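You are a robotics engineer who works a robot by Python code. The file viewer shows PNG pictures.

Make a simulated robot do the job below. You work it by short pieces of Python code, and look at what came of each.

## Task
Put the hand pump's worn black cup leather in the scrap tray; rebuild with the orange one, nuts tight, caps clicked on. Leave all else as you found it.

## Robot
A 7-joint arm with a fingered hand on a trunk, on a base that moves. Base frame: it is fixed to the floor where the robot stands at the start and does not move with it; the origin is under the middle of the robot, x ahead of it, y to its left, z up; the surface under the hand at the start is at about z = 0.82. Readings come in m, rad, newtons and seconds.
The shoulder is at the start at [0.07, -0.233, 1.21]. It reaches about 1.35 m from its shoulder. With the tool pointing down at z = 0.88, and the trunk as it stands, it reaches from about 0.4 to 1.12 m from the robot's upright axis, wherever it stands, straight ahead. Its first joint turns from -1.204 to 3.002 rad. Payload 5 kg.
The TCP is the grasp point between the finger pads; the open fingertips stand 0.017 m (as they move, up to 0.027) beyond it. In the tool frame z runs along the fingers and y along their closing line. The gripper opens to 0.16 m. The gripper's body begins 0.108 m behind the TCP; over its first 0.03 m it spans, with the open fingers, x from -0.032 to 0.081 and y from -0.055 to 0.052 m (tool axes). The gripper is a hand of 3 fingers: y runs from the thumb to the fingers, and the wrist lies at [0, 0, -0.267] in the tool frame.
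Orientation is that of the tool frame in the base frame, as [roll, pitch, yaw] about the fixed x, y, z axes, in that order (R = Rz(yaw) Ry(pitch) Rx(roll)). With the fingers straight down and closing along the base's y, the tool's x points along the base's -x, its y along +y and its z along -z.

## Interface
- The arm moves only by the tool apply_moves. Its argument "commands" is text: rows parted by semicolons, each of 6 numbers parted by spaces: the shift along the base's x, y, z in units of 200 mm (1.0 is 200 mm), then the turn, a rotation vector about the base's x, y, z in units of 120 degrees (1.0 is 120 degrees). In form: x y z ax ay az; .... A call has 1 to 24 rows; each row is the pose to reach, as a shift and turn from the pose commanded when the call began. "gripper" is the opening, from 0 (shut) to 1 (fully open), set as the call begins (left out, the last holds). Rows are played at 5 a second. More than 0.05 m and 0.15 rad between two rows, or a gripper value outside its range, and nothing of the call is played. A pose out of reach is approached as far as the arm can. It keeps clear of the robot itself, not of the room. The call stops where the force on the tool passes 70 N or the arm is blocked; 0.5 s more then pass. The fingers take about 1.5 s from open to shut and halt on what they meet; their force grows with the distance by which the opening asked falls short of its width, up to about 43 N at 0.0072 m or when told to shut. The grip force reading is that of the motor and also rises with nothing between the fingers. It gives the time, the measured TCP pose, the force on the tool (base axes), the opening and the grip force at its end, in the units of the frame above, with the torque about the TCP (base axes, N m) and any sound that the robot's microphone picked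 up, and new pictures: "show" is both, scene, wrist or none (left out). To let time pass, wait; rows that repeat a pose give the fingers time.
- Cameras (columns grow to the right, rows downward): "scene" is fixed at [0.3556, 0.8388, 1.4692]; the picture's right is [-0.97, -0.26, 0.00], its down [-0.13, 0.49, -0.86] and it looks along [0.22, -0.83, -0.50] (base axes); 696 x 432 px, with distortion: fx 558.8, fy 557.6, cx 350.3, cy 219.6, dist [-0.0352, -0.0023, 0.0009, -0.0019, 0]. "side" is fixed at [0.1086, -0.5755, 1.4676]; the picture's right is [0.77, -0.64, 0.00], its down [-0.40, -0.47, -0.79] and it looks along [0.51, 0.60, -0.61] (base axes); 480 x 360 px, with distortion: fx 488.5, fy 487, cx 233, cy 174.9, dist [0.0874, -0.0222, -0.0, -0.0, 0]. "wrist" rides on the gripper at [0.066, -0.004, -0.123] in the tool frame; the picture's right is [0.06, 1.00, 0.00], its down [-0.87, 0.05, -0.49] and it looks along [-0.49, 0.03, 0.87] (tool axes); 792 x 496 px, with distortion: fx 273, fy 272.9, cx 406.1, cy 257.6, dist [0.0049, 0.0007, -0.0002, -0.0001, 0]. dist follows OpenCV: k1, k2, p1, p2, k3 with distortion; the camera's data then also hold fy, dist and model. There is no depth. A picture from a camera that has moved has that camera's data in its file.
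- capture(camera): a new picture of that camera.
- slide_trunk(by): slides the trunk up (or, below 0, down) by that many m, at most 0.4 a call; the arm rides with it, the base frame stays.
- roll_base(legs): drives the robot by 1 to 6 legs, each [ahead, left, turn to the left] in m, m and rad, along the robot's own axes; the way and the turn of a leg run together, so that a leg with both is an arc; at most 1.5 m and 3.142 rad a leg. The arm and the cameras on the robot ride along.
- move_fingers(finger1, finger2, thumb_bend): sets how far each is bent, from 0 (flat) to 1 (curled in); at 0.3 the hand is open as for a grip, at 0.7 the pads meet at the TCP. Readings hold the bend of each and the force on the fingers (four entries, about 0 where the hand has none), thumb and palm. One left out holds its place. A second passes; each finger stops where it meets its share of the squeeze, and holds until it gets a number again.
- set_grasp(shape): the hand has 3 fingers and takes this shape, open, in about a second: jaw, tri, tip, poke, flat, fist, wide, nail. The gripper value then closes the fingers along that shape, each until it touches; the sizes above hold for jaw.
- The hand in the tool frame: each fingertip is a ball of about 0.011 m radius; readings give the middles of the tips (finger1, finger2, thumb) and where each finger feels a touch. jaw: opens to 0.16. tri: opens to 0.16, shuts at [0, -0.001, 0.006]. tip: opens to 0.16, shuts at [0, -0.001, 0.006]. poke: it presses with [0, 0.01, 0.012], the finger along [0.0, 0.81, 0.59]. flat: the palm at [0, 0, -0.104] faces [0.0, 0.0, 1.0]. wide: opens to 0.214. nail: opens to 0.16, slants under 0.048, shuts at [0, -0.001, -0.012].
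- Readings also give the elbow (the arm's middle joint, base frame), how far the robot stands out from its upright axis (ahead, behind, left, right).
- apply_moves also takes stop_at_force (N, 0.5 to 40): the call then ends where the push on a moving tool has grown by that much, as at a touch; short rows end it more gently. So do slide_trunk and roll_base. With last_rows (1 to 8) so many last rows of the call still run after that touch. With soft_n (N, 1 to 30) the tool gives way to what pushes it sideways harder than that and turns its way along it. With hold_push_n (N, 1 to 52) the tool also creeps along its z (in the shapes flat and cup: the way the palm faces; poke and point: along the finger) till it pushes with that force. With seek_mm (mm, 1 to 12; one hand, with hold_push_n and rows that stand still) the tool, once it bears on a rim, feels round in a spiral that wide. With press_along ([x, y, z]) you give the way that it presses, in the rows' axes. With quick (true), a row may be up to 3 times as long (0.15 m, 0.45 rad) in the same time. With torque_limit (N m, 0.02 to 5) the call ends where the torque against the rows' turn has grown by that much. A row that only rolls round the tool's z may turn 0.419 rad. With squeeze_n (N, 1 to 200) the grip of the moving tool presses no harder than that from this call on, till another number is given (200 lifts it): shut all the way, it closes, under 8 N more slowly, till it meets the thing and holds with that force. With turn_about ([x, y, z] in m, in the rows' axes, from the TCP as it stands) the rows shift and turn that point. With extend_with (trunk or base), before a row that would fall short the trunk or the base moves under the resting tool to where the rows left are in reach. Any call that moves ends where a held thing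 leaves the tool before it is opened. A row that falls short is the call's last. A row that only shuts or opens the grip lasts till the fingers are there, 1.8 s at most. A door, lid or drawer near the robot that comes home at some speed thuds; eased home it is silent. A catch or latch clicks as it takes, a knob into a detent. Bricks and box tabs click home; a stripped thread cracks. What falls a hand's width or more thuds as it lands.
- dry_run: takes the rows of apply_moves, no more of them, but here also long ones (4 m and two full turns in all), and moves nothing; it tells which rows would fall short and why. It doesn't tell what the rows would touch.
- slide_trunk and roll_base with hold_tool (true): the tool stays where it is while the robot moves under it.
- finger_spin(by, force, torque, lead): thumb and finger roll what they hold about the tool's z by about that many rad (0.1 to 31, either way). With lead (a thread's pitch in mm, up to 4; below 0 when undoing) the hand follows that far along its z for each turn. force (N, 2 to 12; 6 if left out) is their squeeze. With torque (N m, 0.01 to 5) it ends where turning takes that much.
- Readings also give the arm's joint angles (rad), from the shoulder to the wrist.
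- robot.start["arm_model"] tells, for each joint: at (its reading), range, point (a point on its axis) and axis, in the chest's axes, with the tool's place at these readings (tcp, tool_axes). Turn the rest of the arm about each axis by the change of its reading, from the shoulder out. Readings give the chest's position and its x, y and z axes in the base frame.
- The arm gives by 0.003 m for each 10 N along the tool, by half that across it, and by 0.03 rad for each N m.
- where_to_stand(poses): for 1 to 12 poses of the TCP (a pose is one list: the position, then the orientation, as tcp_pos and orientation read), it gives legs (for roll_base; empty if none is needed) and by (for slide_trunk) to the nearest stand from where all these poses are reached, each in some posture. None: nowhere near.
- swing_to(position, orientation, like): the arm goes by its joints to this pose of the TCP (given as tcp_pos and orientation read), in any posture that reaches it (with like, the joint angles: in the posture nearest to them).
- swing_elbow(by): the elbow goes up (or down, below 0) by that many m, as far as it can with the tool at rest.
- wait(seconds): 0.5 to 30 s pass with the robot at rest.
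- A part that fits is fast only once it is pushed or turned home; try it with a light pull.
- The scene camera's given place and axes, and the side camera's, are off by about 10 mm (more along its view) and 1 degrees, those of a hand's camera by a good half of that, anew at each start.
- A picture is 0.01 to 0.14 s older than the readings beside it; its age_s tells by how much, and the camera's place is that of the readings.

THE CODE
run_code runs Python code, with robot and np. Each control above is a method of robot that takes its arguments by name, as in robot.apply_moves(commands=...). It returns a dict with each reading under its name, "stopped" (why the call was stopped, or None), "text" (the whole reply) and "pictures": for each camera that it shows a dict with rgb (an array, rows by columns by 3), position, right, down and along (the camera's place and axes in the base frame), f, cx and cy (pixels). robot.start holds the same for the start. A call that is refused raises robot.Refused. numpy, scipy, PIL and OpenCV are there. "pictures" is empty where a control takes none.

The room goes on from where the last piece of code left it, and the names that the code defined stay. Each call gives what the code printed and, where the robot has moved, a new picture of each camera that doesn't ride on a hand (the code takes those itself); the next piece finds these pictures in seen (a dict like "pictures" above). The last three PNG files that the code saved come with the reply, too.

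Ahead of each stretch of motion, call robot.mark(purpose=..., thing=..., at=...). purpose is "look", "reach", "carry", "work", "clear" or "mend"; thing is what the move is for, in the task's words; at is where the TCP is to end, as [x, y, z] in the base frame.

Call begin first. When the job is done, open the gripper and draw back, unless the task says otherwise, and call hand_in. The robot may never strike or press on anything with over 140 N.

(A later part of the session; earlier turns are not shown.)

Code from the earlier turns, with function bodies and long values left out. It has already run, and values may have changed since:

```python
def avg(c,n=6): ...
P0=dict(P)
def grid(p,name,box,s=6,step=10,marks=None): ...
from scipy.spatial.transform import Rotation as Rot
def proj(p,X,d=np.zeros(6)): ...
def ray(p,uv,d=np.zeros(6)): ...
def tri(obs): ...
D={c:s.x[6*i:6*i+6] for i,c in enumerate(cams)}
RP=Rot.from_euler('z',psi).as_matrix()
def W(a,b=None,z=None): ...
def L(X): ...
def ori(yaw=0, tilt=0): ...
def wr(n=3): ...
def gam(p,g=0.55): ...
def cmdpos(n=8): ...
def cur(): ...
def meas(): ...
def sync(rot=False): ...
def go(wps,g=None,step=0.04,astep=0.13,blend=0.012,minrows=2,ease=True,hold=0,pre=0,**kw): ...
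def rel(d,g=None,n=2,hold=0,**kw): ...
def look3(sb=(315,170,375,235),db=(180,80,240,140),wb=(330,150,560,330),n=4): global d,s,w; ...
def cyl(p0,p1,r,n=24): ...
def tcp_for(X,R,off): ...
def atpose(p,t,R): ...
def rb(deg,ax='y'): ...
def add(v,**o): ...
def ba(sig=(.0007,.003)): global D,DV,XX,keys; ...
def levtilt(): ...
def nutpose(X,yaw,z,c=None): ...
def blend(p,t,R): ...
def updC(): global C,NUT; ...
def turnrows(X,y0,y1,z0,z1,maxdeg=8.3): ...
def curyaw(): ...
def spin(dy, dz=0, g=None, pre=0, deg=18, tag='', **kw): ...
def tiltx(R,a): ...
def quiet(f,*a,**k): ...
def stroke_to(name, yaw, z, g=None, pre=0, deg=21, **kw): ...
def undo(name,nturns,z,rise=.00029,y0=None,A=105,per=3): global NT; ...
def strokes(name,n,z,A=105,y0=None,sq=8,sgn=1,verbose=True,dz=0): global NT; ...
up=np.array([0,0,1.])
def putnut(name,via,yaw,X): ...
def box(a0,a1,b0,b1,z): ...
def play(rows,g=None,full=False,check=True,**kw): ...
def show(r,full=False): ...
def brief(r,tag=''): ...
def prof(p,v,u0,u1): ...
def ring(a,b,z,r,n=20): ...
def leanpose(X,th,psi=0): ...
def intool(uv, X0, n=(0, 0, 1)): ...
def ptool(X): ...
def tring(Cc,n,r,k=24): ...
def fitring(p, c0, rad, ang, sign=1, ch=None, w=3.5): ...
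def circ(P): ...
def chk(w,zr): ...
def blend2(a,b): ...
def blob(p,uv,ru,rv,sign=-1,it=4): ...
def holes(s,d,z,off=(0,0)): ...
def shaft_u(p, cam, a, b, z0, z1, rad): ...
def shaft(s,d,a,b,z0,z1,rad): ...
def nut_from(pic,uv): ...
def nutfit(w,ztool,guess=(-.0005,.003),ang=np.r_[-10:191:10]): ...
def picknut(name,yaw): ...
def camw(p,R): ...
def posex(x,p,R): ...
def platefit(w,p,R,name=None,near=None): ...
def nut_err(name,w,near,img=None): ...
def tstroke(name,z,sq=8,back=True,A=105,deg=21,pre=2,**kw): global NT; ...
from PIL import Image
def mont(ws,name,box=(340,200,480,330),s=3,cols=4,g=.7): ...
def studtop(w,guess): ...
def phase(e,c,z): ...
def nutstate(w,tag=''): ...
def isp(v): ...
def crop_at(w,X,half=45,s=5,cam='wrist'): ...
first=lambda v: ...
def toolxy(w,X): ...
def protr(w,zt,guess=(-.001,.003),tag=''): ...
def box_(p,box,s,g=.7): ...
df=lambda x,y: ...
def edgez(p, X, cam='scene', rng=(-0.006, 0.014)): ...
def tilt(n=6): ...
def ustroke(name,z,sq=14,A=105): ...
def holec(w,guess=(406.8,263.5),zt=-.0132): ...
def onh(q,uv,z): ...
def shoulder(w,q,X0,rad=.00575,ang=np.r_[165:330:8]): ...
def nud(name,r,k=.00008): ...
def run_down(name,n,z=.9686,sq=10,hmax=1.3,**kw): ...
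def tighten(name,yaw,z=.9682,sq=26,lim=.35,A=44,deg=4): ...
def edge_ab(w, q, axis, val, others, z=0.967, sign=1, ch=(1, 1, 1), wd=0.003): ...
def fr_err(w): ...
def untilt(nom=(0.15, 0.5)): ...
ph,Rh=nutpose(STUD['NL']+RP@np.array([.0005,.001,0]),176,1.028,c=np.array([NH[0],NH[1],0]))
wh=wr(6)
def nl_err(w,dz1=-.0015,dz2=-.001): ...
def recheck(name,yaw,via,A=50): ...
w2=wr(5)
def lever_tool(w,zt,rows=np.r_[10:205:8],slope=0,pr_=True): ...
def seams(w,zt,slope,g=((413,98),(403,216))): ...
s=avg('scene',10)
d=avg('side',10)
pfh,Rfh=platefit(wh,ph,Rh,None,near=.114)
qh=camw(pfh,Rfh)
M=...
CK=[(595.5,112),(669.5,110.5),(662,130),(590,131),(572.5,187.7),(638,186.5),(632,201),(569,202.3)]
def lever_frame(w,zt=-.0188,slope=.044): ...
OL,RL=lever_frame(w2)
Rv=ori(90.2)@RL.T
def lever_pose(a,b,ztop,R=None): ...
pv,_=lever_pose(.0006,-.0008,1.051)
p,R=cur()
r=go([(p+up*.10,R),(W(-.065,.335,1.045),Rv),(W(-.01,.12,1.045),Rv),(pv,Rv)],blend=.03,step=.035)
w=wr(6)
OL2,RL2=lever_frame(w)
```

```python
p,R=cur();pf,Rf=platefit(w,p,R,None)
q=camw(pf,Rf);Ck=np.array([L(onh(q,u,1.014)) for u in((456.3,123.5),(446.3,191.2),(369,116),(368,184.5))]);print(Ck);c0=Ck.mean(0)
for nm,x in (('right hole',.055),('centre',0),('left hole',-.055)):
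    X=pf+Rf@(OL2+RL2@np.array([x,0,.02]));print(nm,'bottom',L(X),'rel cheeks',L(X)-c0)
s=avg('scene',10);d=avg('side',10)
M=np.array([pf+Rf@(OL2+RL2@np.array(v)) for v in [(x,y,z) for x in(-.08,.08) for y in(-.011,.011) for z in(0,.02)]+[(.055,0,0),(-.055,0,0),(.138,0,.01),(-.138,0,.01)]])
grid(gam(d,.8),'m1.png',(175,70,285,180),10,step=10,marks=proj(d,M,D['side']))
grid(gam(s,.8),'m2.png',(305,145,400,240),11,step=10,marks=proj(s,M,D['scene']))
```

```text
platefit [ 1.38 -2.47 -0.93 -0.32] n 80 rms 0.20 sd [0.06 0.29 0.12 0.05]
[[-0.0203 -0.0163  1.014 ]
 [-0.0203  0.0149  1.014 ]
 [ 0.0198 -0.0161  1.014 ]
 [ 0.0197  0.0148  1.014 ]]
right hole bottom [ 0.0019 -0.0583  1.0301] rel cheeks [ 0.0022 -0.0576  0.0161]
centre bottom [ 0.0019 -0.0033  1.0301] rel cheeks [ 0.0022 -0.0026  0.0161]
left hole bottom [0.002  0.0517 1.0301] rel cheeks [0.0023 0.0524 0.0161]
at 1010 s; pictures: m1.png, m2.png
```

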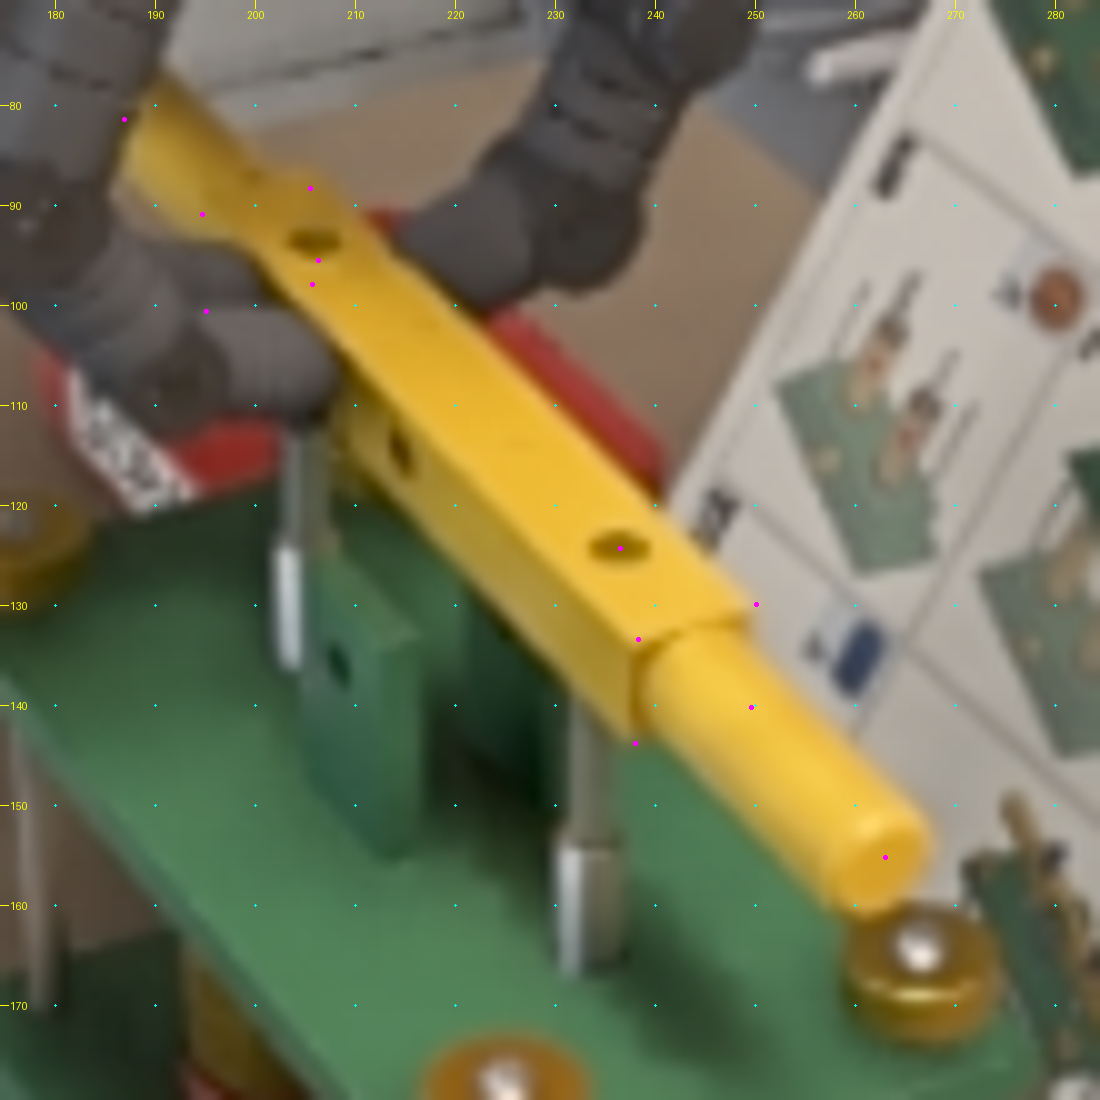

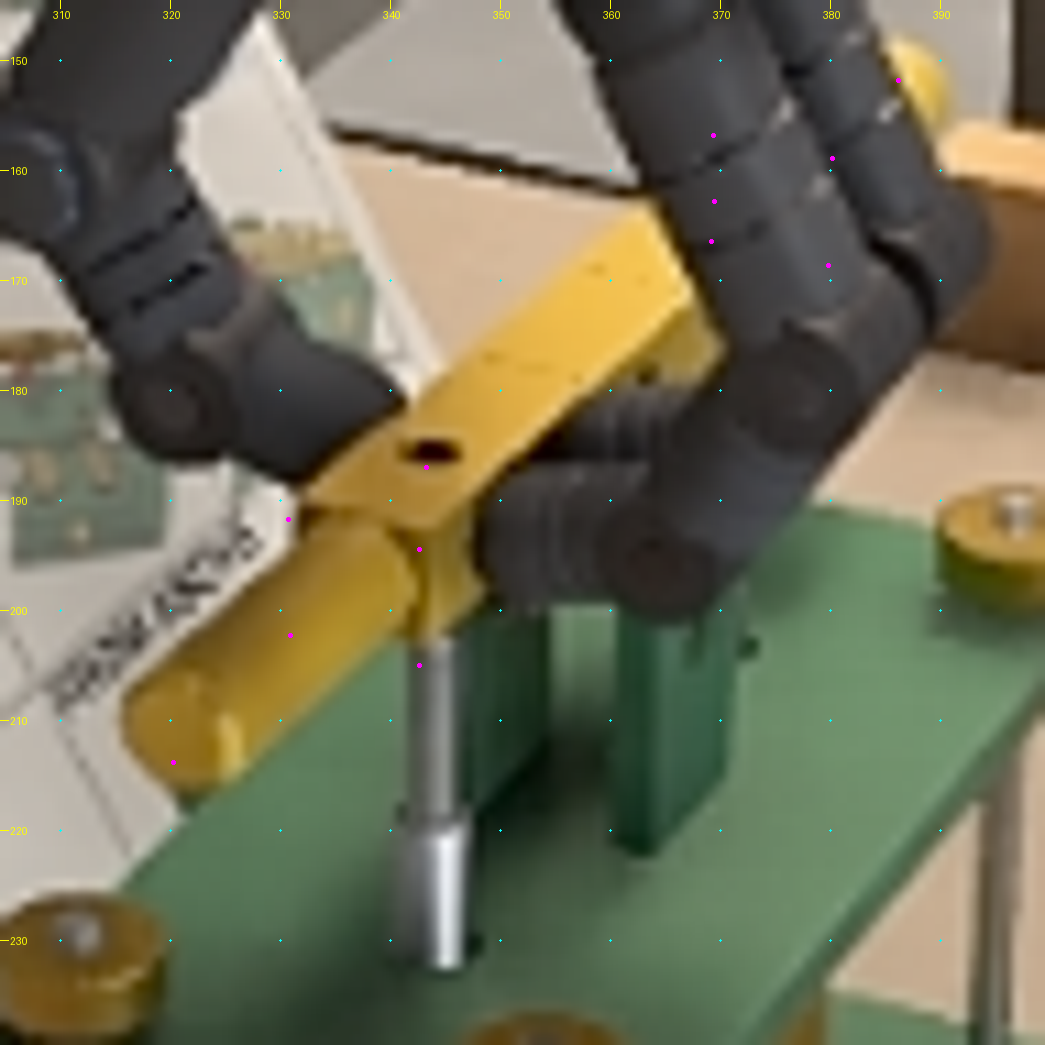

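```python
def lever_holes(s,d,w,pf,Rf):
    G=[pf+Rf@(OL2+RL2@np.array([x,0,0])) for x in(-.055,.055)]
    us=blob(s,proj(s,G[0],D['scene'])[0]+[0,-1],2.8,1.4);ud=blob(d,proj(d,G[0],D['side'])[0]+[0,-1],2.8,1.5);ur=blob(d,proj(d,G[1],D['side'])[0],3,1.6)
    e=fitring(w,np.array([396.3,288.8]),np.array([10.5,9]),np.r_[0:360:12],1,ch=[.3,1,0],w=3.5);uw=(e.max(0)+e.min(0))/2
    XL=tri([(s,us,D['scene']),(d,ud,D['side'])]);XL3=tri([(s,us,D['scene']),(d,ud,D['side']),(camw(pf,Rf),uw,D['wrist'])])
    print(us,ud,ur,uw,'left',L(XL),L(XL3),'res',proj(s,XL,D['scene'])[0]-us,proj(d,XL,D['side'])[0]-ud)
    c,v=ray(d,ur,D['side']);v=v[0];t=np.arange(.5,1.,.00005);P_=c+np.outer(t,v);j=np.argmin(np.abs(np.linalg.norm(P_-XL,axis=1)-.11)+(t>np.dot(XL-c,v))*1);XR=P_[j]
    print('right',L(XR),'tilt (left high) %.2f'%np.degrees((XL[2]-XR[2])/.11),'yaw %.2f'%np.degrees((L(XR)[0]-L(XL)[0])/.11));return XL,XR
XL,XR=lever_holes(s,d,w,pf,Rf)
for sl in (2.5,3.5,4.5):
    for zt in (-.0188,-.020):
        lever_tool(w,zt,slope=np.radians(sl),rows=np.r_[110:205:4]);print(sl,zt,seams(w,zt,np.radians(sl))[:,0],intool(np.array([[396.3,288.8]]),zt,np.array([-np.radians(sl),0,1])))
print(intool(np.array([[397,289.7]]),-.0198))
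```

```text
[343.6527 185.5914] [205.9294  93.6997] [236.4275 124.2762] [396.35   288.9989] left [0.0013 0.0523 1.0534] [0.0015 0.0514 1.0531] res [-0.132  -0.1374] [-0.12   0.135]
right [ 0.0019 -0.0576  1.0499] tilt (left high) 1.79 yaw 0.36
lever centre y0 -2.14 mm, dy/dx 0.83 deg, width 23.13, taper -0.37 deg res 4e-05 7e-05
2.5 -0.0188 [0.0644 0.0246] [-0.0112 -0.0021 -0.0193]
lever centre y0 -2.15 mm, dy/dx 0.83 deg, width 22.86, taper -0.37 deg res 4e-05 7e-05
2.5 -0.02 [0.0644 0.0251] [-0.0103 -0.0021 -0.0205]
lever centre y0 -2.14 mm, dy/dx 0.84 deg, width 23.13, taper -0.15 deg res 4e-05 7e-05
3.5 -0.0188 [0.0644 0.0245] [-0.0111 -0.0021 -0.0195]
lever centre y0 -2.15 mm, dy/dx 0.84 deg, width 22.86, taper -0.15 deg res 4e-05 7e-05
3.5 -0.02 [0.0644 0.0249] [-0.0102 -0.0021 -0.0206]
lever centre y0 -2.14 mm, dy/dx 0.85 deg, width 23.13, taper 0.07 deg res 4e-05 7e-05
4.5 -0.0188 [0.0644 0.0243] [-0.0109 -0.0021 -0.0197]
lever centre y0 -2.15 mm, dy/dx 0.85 deg, width 22.86, taper 0.07 deg res 4e-05 7e-05
4.5 -0.02 [0.0644 0.0247] [-0.0101 -0.0021 -0.0208]
[-0.0113 -0.0018 -0.0198]
at 1010 s; pictures: none, as the robot has not moved
```

```python
OL2,RL2=lever_frame(w,zt=-.0203,slope=.073)
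p,R=cur();Oc=p+R@OL2
Rn=ori(90.2)@RL2.T;print(Rot.from_matrix(RP.T@Rn@R.T@RP).as_rotvec(degrees=True))
On=Oc+RP@np.array([-.0016,.0019,-.0055]);pn=On-Rn@OL2
r=go([(pn,Rn)],step=.003,astep=.02);brief(r)
w=wr(6);s=avg('scene',10);d=avg('side',10);OL3,RL3=lever_frame(w,zt=-.0203,slope=.073)
p,R=cur();pf,Rf=platefit(w,p,R,None)
for nm,x in (('right hole',.055),('left hole',-.055)): print(nm,L(pf+Rf@(OL3+RL3@np.array([x,0,.02]))))
XL,XR=lever_holes(s,d,w,pf-up*.002,Rf)
```

```text
lever centre y0 -2.24 mm, dy/dx 0.96 deg, width 22.72, taper 0.13 deg res 4e-05 6e-05
lever top centre [ 0.0447 -0.0015 -0.017 ] seam gap 0.03949469572698451
[-1.6554 -0.0341 -0.0494]
    touch: [[0.0149, 0.0111, -0.012], [-0.0151, 0.0109, -0.0118], [-0.0004, -0.0116, -0.0139]]
 t 1011.5 [-0.0032  0.0445  1.026 ] rpy [ 0.1  4.8 90.9] F [ 0.1  0.2 -3.2] Tq [ 0.13  0.03 -0.01] op 0.0164 ff [13.1, 12.5, 25.6] y [18.3, 17.8, -21.3]  
lever centre y0 -2.35 mm, dy/dx 0.88 deg, width 22.71, taper 0.18 deg res 3e-05 7e-05
lever top centre [ 0.0446 -0.0017 -0.017 ] seam gap 0.0395755093096434
platefit [ 0.17 -2.24 -0.74 -0.23] n 75 rms 0.19 sd [0.07 0.21 0.12 0.06]
right hole [-0.0006 -0.0563  1.025 ]
left hole [-0.0007  0.0537  1.025 ]
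[344.7451 190.3073] [204.1259  97.1455] [233.8913 125.8651] [396.2    289.0486] left [-0.0016  0.0543  1.0461] [-0.0014  0.0531  1.0457] res [-0.1948 -0.1987] [-0.1764  0.1943]
right [-0.0017 -0.0557  1.0468] tilt (left high) -0.40 yaw -0.02
at 1011 s; pictures: scene, side
```

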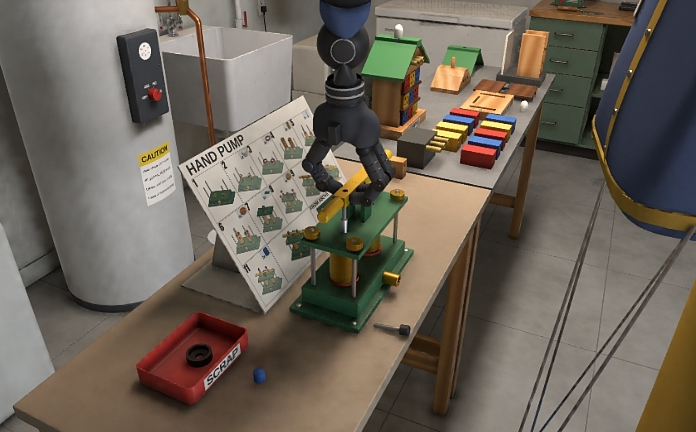

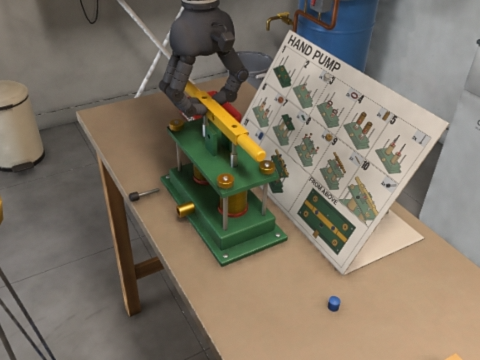

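```python
p,R=cur();p1=p+RP@np.array([.0009,.0002,-.002])
r=go([(p1,R),(p1-up*.016,R)],step=.0025,blend=0,ease=False,stop_at_force=4);brief(r)
if not r['stopped']:
    r=go([(np.r_[p1[:2],.9875],R)],step=.0035,blend=0,ease=False,stop_at_force=4);brief(r)
w=wr(6);s=avg('scene',10);d=avg('side',10)
grid(gam(w,.8),'w.png',(300,0,520,330),3,step=20)
Image.fromarray(np.hstack([box_(d,(175,85,285,190),8),box_(s,(300,150,405,255),8)])).save('m1.png')
```

```text
touch: [[0.0149, 0.0112, -0.0114], [-0.0146, 0.0103, -0.0127], [0.0001, -0.0129, -0.0134]]
    stopped in row 8: the force on the tool changed by as much as was asked; the commanded pose now lies on the row's line, as far along as the tool got
    cmd [-0.0023  0.0442  1.0118]
 t 1013.7 [-0.0014  0.0438  1.0128] rpy [ 0.   4.8 90.9] F [-0.4  0.7  0. ] Tq [ 0.08 -0.04  0.  ] op 0.0172 ff [14.4, 12.8, 27.1] y [18.3, 17.8, -21.3] stopped in row 8: the force on the tool changed by as much as was asked; the commanded pose now lies on the row's line, as far along as the tool got
at 1014 s; pictures: scene, side, w.png, m1.png
```

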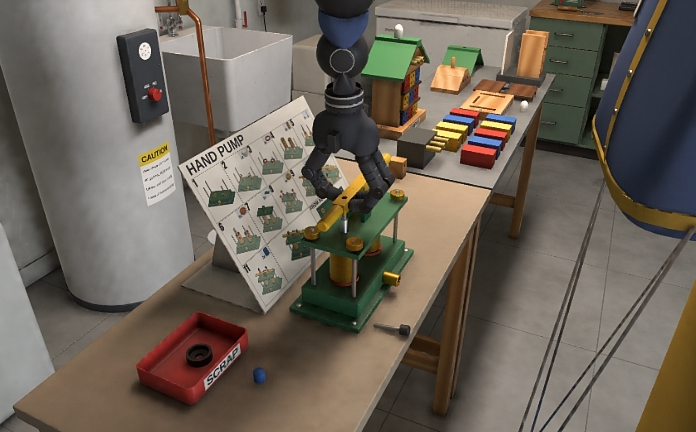

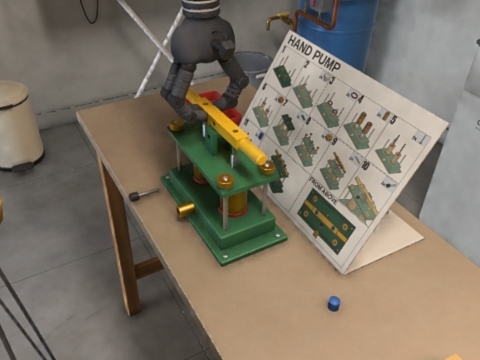

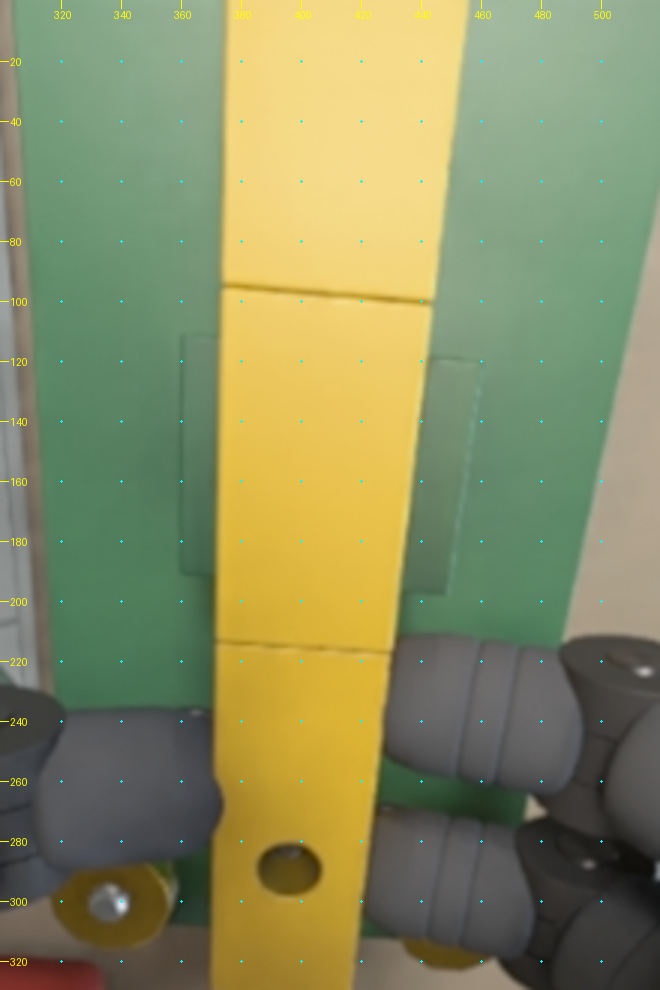

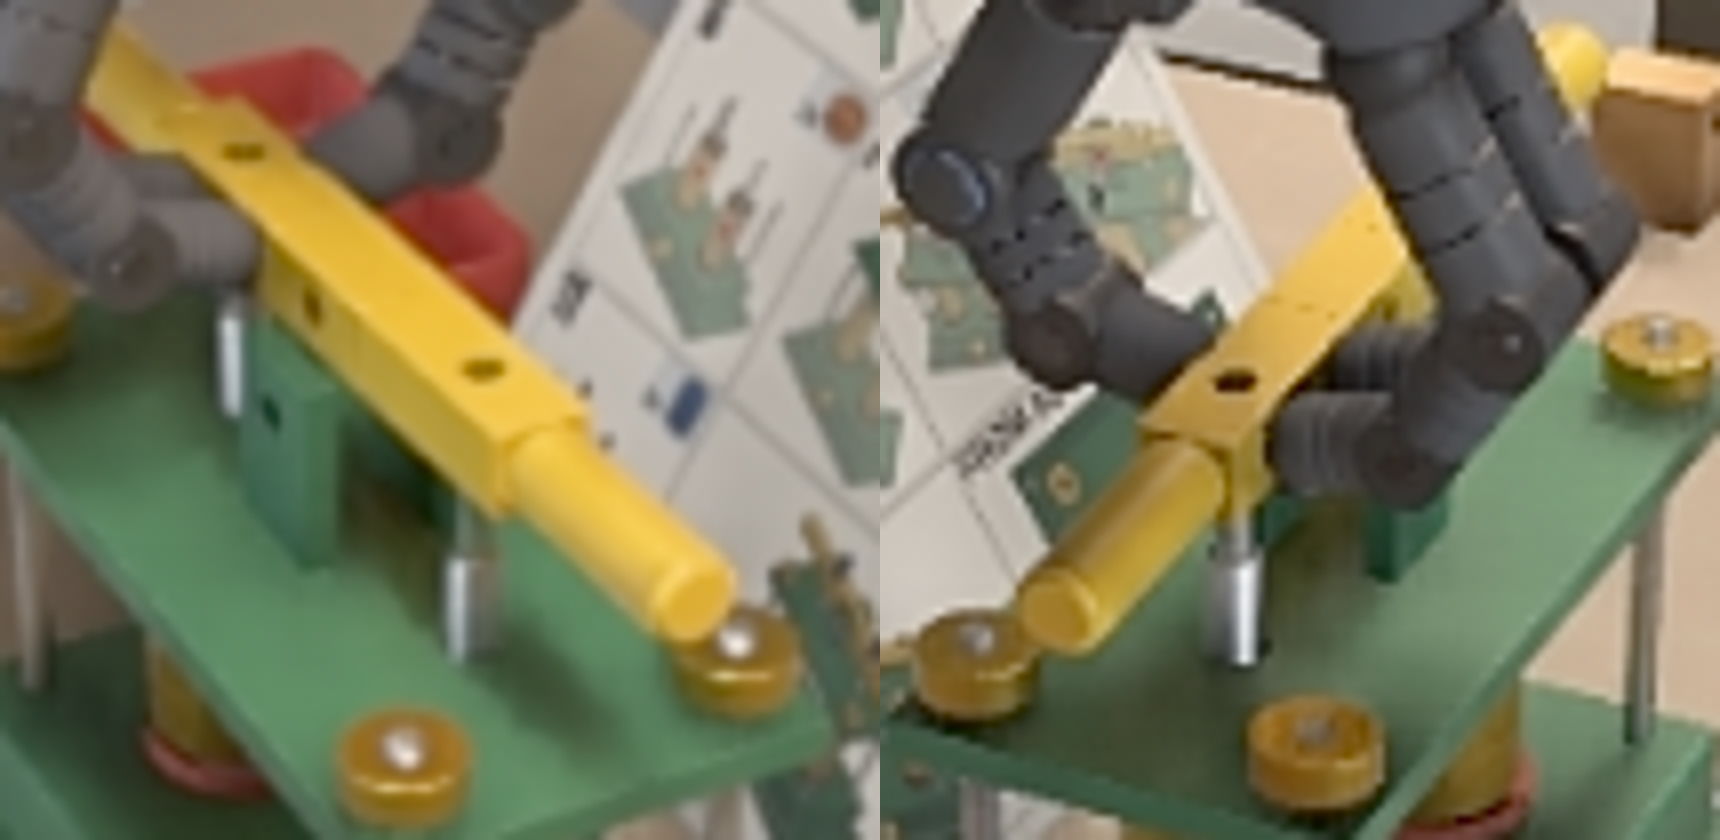

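```python
Ts=[];Fs=[]
for i in range(4):
    r=robot.wait(seconds=.5);Ts.append(np.array(r['ft_torque'])@RP);Fs.append(np.array(r['force'])@RP)
print(np.mean(Fs,0),np.mean(Ts,0),np.std(Ts,0));print(r['touch'])
p,R=cur();pf,Rf=platefit(w,p,R,None);OL3,RL3=lever_frame(w,zt=-.0203,slope=.073)
q=camw(pf,Rf);Ck=np.array([L(onh(q,u,1.014)) for u in((459.5,120),(448,197.7),(360,110.7),(359.3,190.7))]);print(Ck);c0=Ck.mean(0)
for nm,x in (('right hole',.055),('centre',0),('left hole',-.055)):
    X=pf+Rf@(OL3+RL3@np.array([x,0,.02]));print(nm,'bottom',L(X),'rel cheeks',L(X)-c0)
for t in r['fingertips']: print('tip',L(pf+Rf@np.array(t))-c0)
grid(gam(w,.6),'w.png',(345,170,475,310),8,step=10)
```

```text
[ 0.0902  0.1952 -1.075 ] [ 0.0877 -0.0063  0.0175] [0.0131 0.0217 0.0148]
[[0.0154, 0.0109, -0.0124], [-0.0151, 0.0096, -0.0117], [0.0008, -0.0133, -0.013]]
platefit [ 0.8  -2.79  0.01 -0.27] n 48 rms 0.12 sd [0.1  0.18 0.15 0.08]
lever centre y0 -2.37 mm, dy/dx 0.56 deg, width 22.85, taper 0.44 deg res 1e-05 8e-05
lever top centre [ 0.0443 -0.0019 -0.0171] seam gap 0.040017470731092145
[[-0.0197 -0.0168  1.014 ]
 [-0.0198  0.0144  1.014 ]
 [ 0.0198 -0.0169  1.014 ]
 [ 0.02    0.0145  1.014 ]]
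right hole bottom [ 0.0014 -0.0565  1.0121] rel cheeks [ 0.0013 -0.0553 -0.0019]
centre bottom [ 0.0011 -0.0015  1.0121] rel cheeks [ 0.001  -0.0003 -0.0019]
left hole bottom [0.0007 0.0535 1.0121] rel cheeks [ 0.0007  0.0547 -0.0019]
tip [-0.0197  0.0287  0.0108]
tip [-0.0196  0.0578  0.0087]
tip [0.0197 0.0444 0.0118]
at 1016 s; pictures: scene, side, w.png
```

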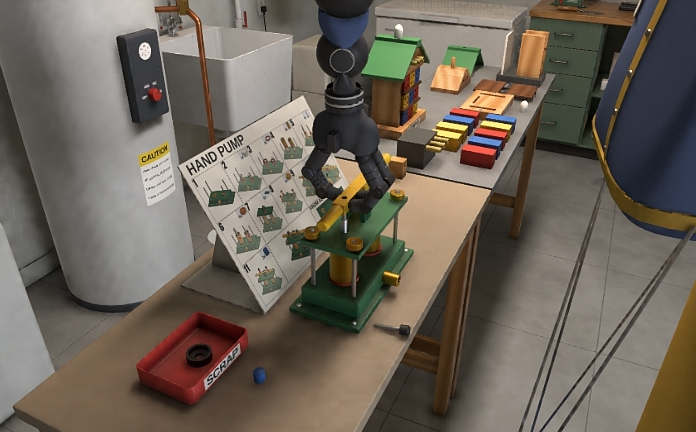

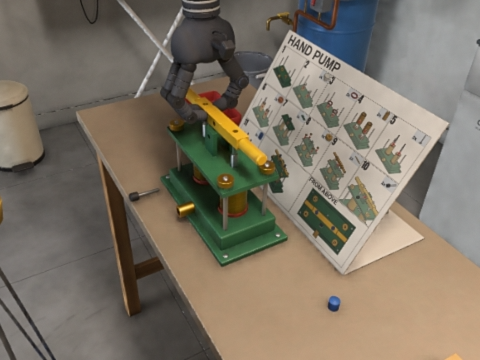

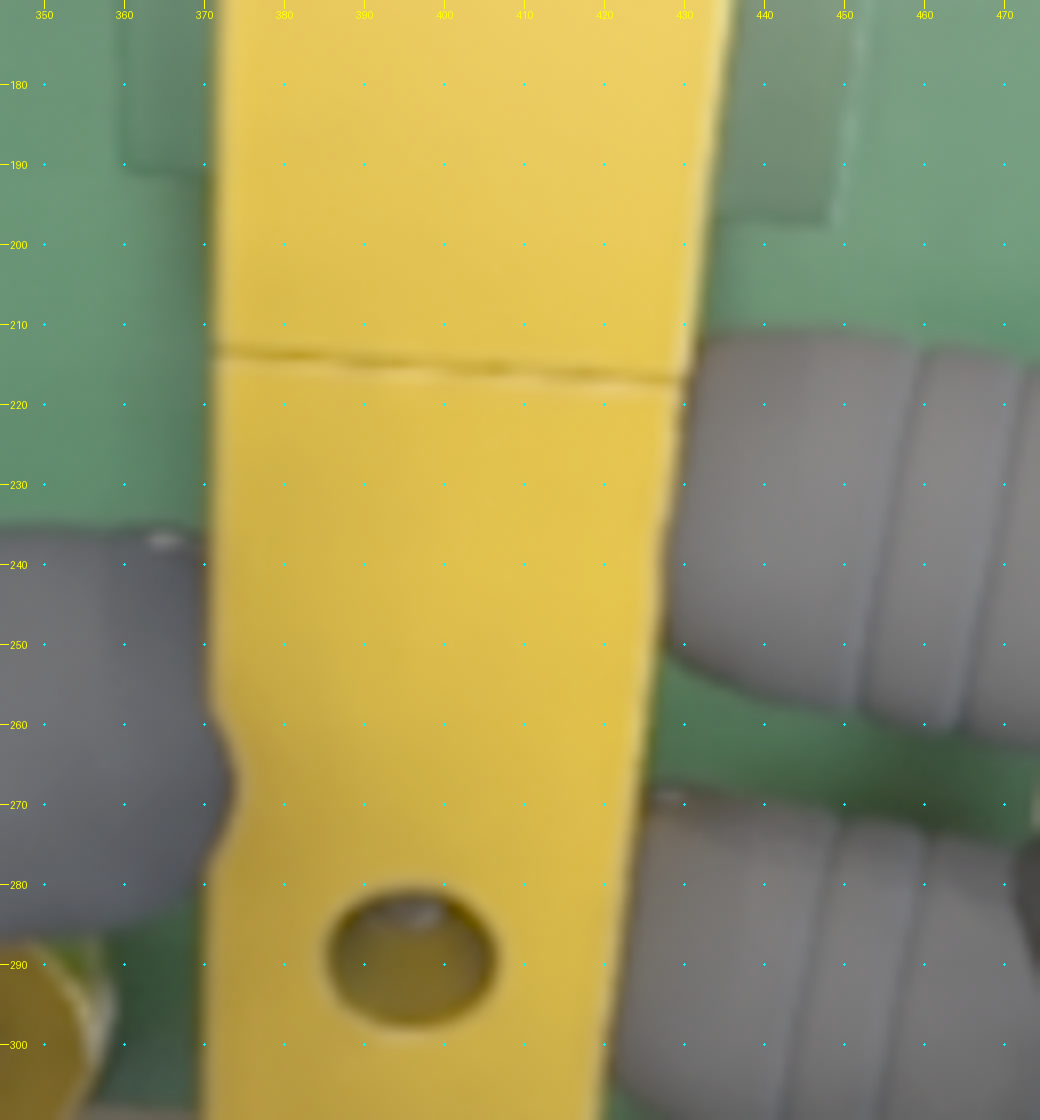

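```python
p,R=cur();p1=p+RP@np.array([-.0013,.0002,.0006])
r=go([(p1,R)],step=.002,ease=False);brief(r)
r=go([(np.r_[p1[:2],.9875],R)],step=.003,blend=0,ease=False,stop_at_force=4.5);brief(r)
w=wr(6);s=avg('scene',10);d=avg('side',10)
grid(gam(w,.8),'w.png',(300,0,520,330),3,step=20)
Image.fromarray(np.hstack([box_(d,(175,85,285,190),8),box_(s,(300,150,405,255),8)])).save('m1.png')
```

```text
touch: [[0.0147, 0.0109, -0.0123], [-0.0153, 0.0104, -0.0118], [0.0005, -0.0132, -0.0121]]
 t 1016.3 [-0.0023  0.0439  1.0129] rpy [ 0.   4.8 90.9] F [ 1.  -0.7 -2.7] Tq [ 0.14 -0.02  0.02] op 0.0171 ff [14.0, 12.5, 26.7] y [18.3, 17.8, -21.3]  
    touch: [[0.0151, 0.0104, -0.0121], [-0.0149, 0.0097, -0.0116], [0.0, -0.0131, -0.0138]]
    stopped in row 9: the force on the tool changed by as much as was asked; the commanded pose now lies on the row's line, as far along as the tool got
    cmd [-0.0035  0.0445  0.9902]
 t 1018.8 [-0.0041  0.0424  0.989 ] rpy [ 0.1  4.8 90.9] F [-0.1  0.1 -2.4] Tq [ 0.11  0.01 -0.02] op 0.0172 ff [13.8, 13.3, 27.2] y [18.3, 17.8, -21.3] stopped in row 9: the force on the tool changed by as much as was asked; the commanded pose now lies on the row's line, as far along as the tool got
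at 1019 s; pictures: scene, side, w.png, m1.png
```

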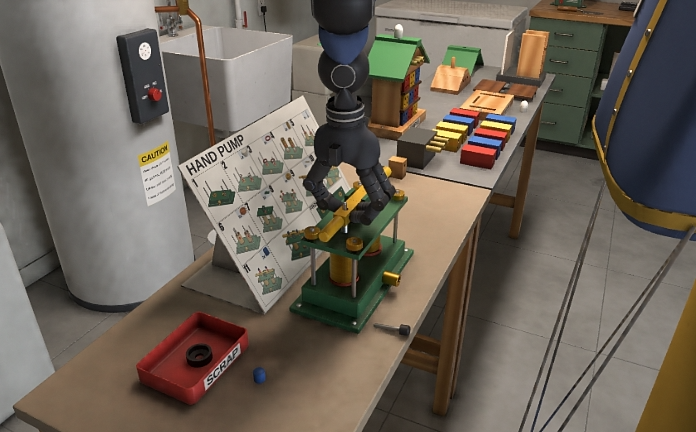

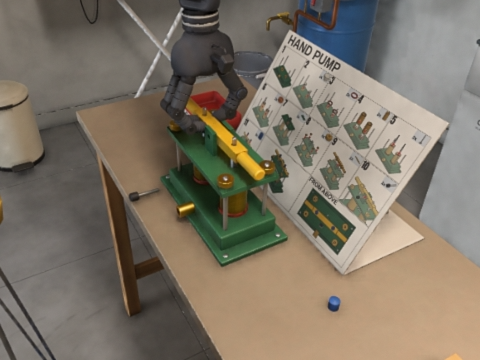

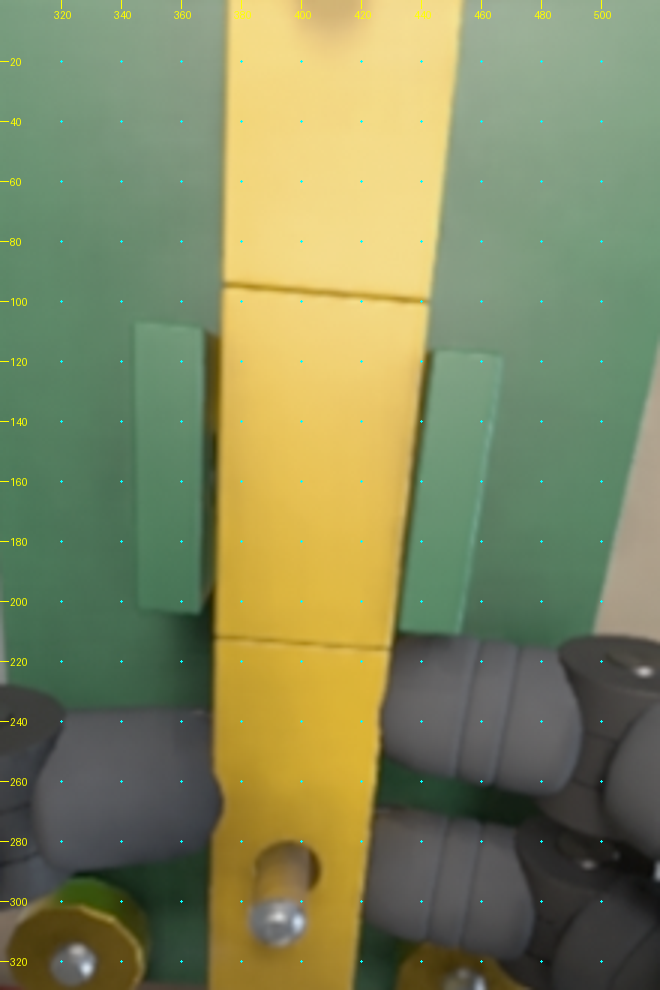

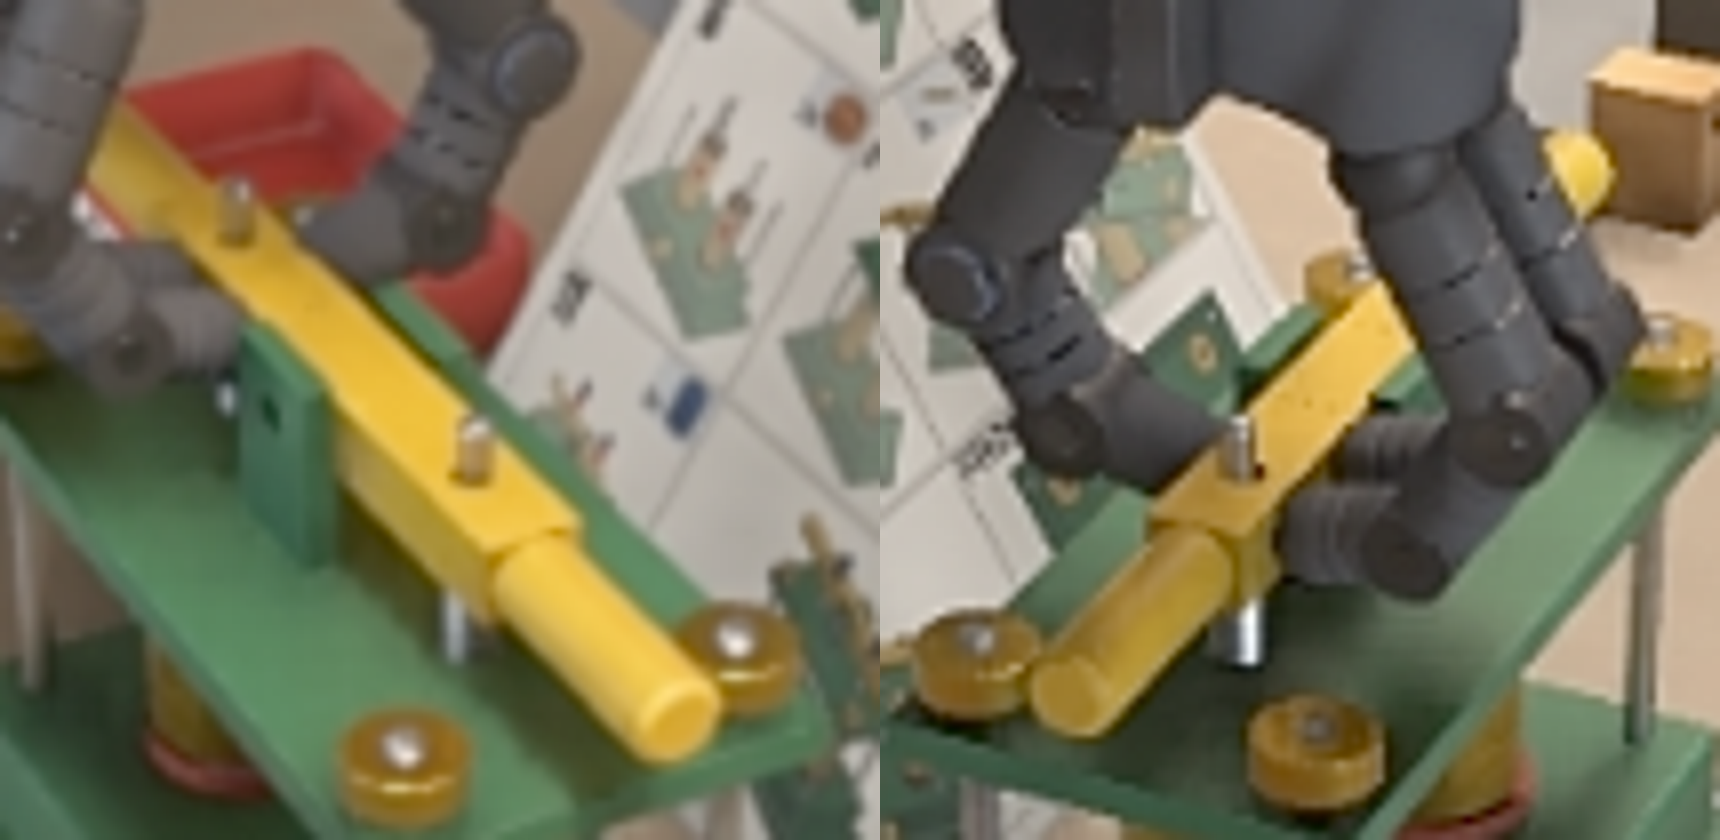

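```python
p,R=cur();pf,Rf=platefit(w,p,R,None);OL3,RL3=lever_frame(w,zt=-.0203,slope=.07)
grid(gam(w,.8),'w.png',(335,85,475,225),8,step=10)
q=camw(pf,Rf);Ck=np.array([L(onh(q,u,1.014)) for u in((467,117.7),(453,210.7),(344.7,106.7),(345.7,202.3))]);print(Ck);c0=Ck.mean(0)
for nm,x in (('right hole',.055),('centre',0),('left hole',-.055)):
    X=pf+Rf@(OL3+RL3@np.array([x,0,0]));print(nm,'top',L(X),'rel cheeks',L(X)-c0)
B=(175,100,285,190)
Image.fromarray(np.vstack([np.hstack([box_(d,B,8),box_(P0['side'],B,8)]),np.hstack([box_(s,(300,170,410,260),8),box_(P0['scene'],(300,170,410,260),8)])])).save('m1.png')
```

```text
platefit [-0.12 -2.75 -0.44 -0.16] n 67 rms 0.16 sd [0.07 0.17 0.08 0.06]
lever centre y0 -2.05 mm, dy/dx 0.15 deg, width 25.01, taper -1.43 deg res 0.00061 0.00023
lever top centre [ 0.0446 -0.0019 -0.0172] seam gap 0.039546883135606406
[[-0.0202 -0.0168  1.014 ]
 [-0.0206  0.0143  1.014 ]
 [ 0.0194 -0.0167  1.014 ]
 [ 0.0195  0.0145  1.014 ]]
right hole top [-0.0002 -0.0565  1.0103] rel cheeks [ 0.0003 -0.0553 -0.0037]
centre top [-0.001  -0.0015  1.0102] rel cheeks [-0.0005 -0.0003 -0.0038]
left hole top [-0.0018  0.0535  1.01  ] rel cheeks [-0.0013  0.0547 -0.004 ]
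at 1019 s; pictures: w.png, m1.png
```

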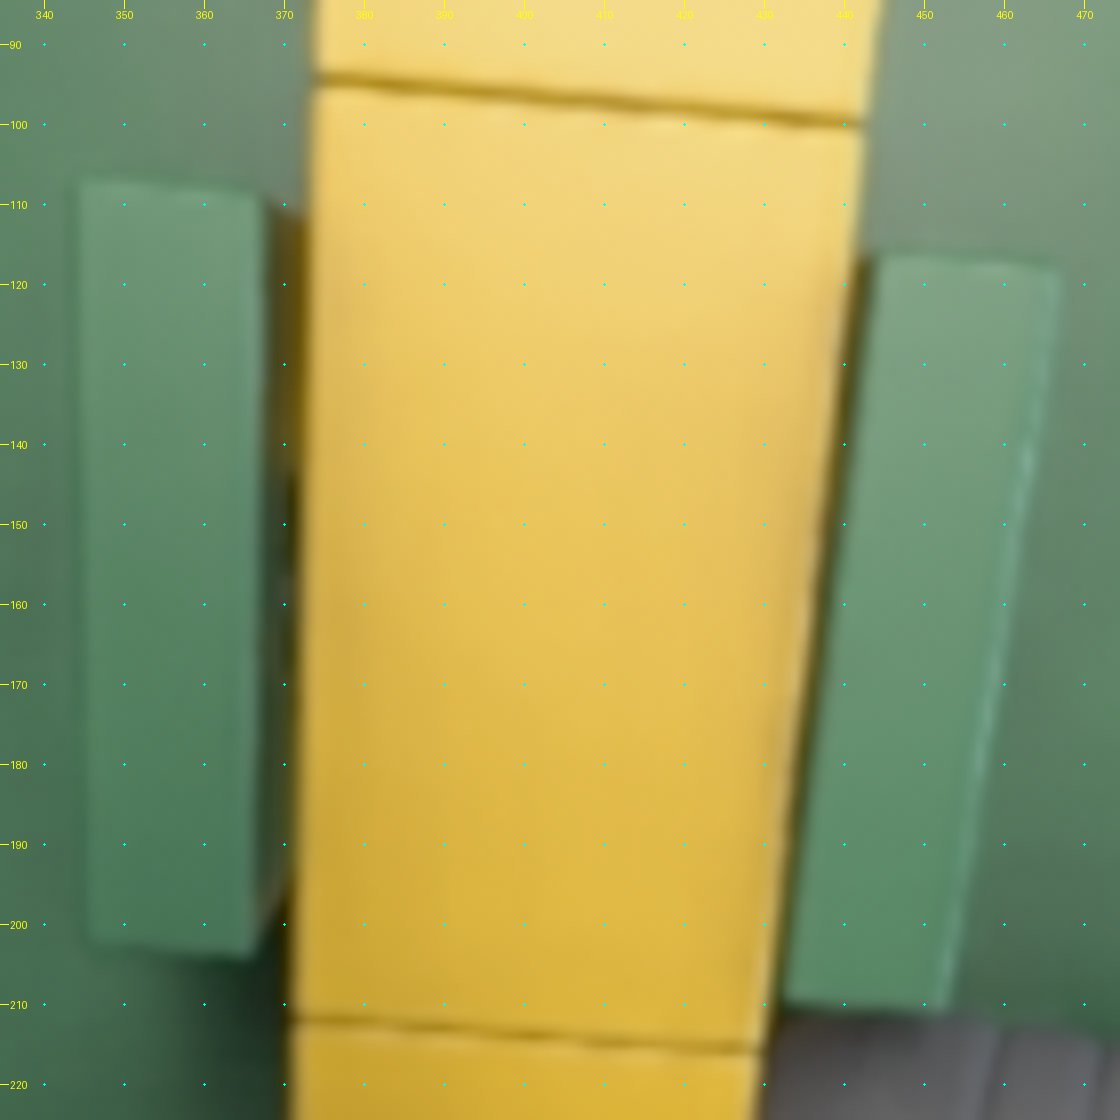

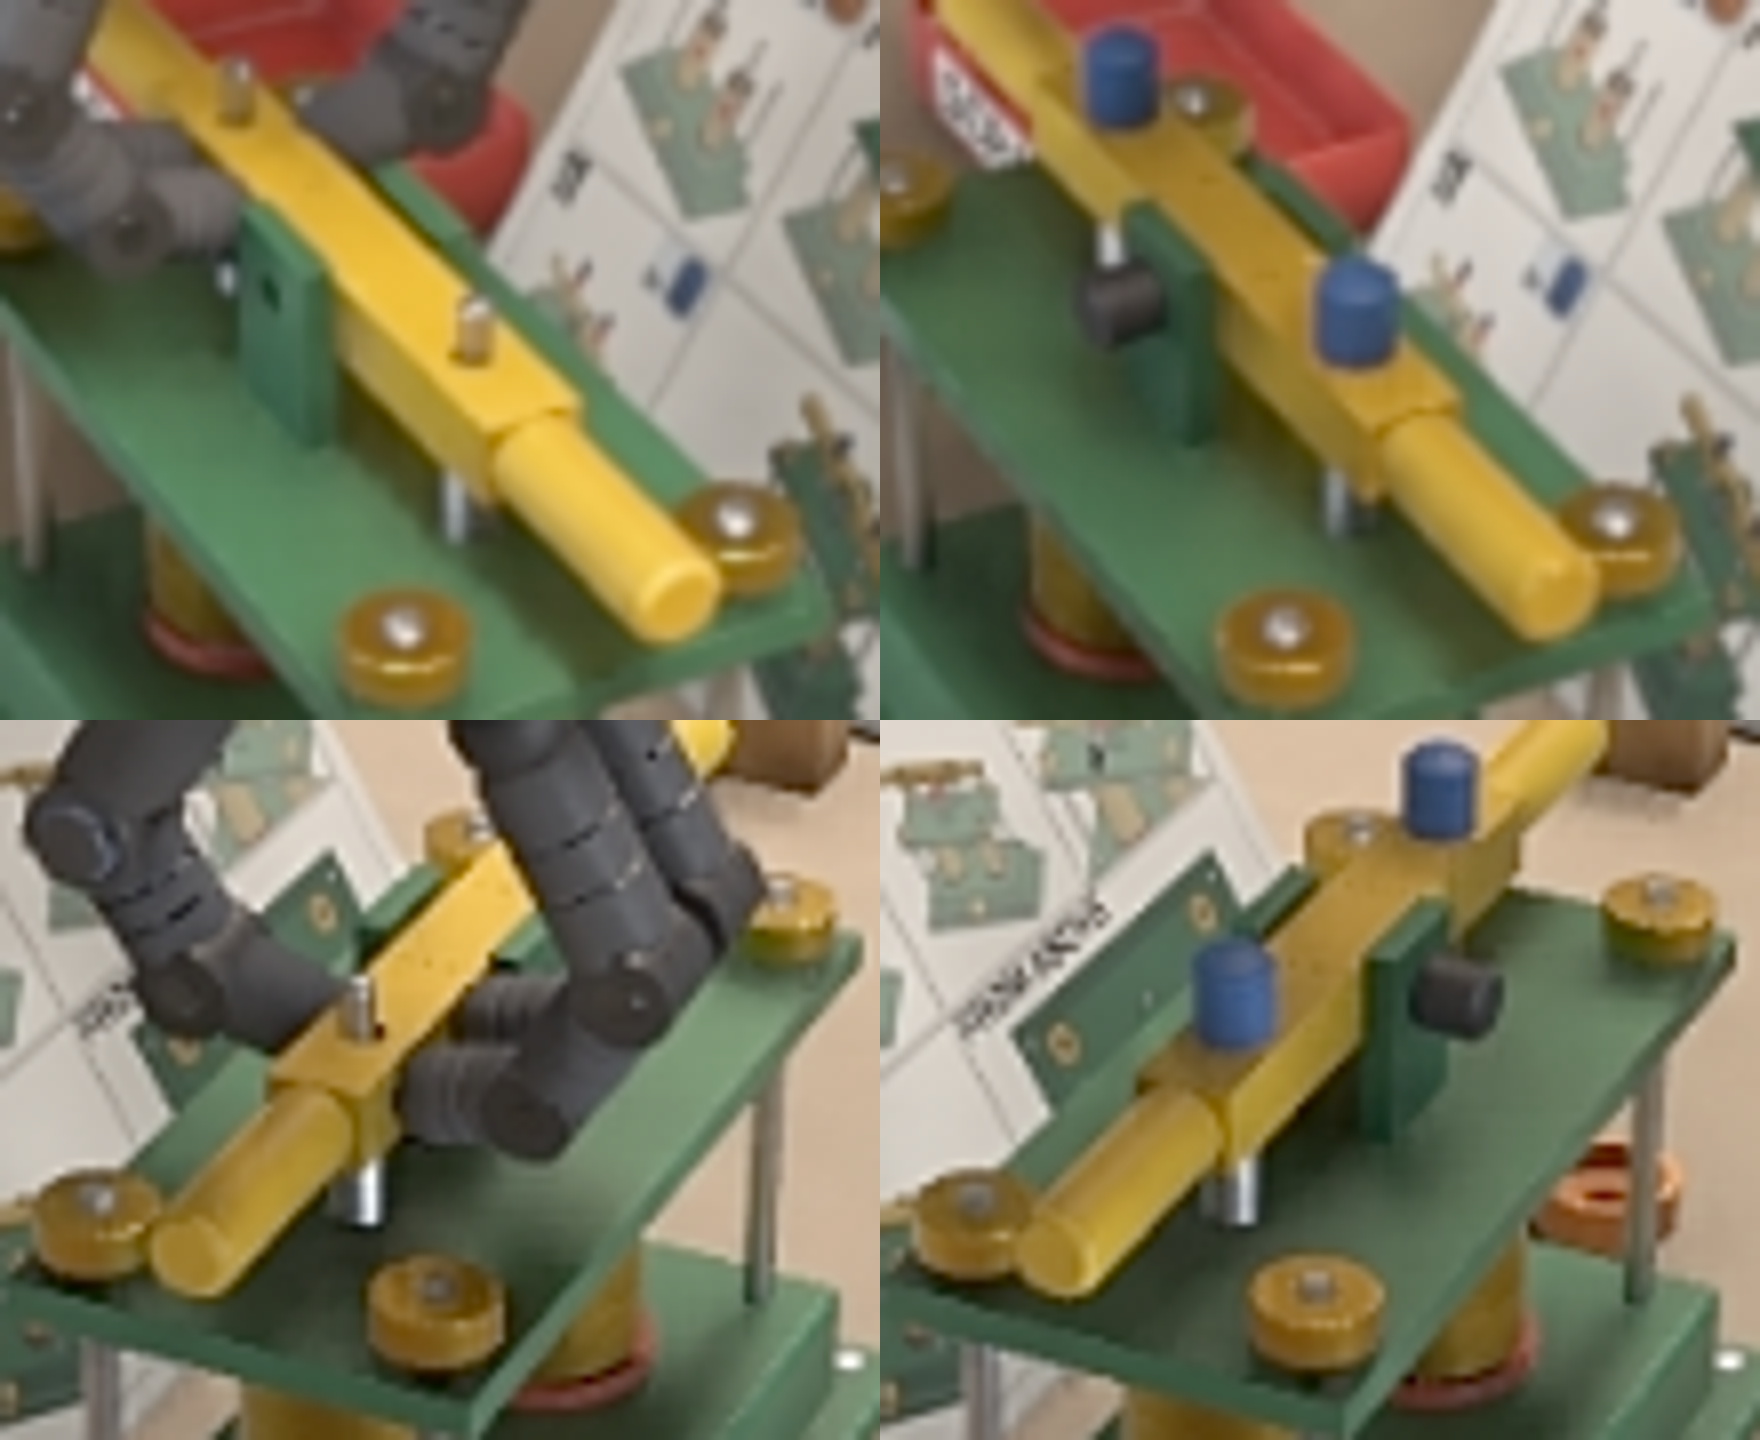

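```python
p,R=cur()
robot.mark(purpose='clear',thing='lever',at=[float(x) for x in p+up*.05])
r=rel([0,0,0],g=.034,n=3);brief(r)
r=go([(p+up*.045+RP@np.array([0,.002,0]),R)],step=.015,ease=False);brief(r)
wLR=(wr(5),cur())
pp=W(-.1405,.104,.820)
robot.mark(purpose='reach',thing='pin',at=[float(x) for x in pp])
r=go([(W(-.05,.06,1.045),ori(65)),(W(-.14,.10,1.0),ori(20)),(pp+up*.09,ori(6)),(pp+up*.035,ori(6))],blend=.025);brief(r)
w=wr(6);grid(gam(w,.7),'w.png',(310,170,510,350),5,step=20)
s=avg('scene',10);d=avg('side',10)
Image.fromarray(np.hstack([df(box_(d,B,8),box_(P0['side'],B,8)),df(box_(s,(300,170,410,260),8),box_(P0['scene'],(300,170,410,260),8))])).save('m1.png')
```

```text
mean force: [-0.11, 0.18, 0.04]
 t 1020.4 [-0.0043  0.042   0.9889] rpy [-0.   4.9 90.8] F [0.3 0.1 1.1] Tq [-0.02 -0.04 -0.02] op 0.0342 ff [0.0, 0.1, 0.1] y [28.1, 27.4, -29.1]  
 t 1022.2 [-0.0027  0.0463  1.0359] rpy [ 0.1  4.9 90.8] F [0.2 0.  0.9] Tq [ 0.   -0.01 -0.03] op 0.034 ff [0.0, 0.0, 0.0] y [28.1, 27.4, -29.1]  
 t 1025.7 [-0.1389  0.1028  0.8562] rpy [0.  0.7 5.7] F [ 0.9 -0.4  0.3] Tq [0.01 0.01 0.  ] op 0.034 ff [0.1, 0.1, 0.0] y [28.1, 27.4, -29.1]
at 1026 s; pictures: scene, side, w.png, m1.png
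```

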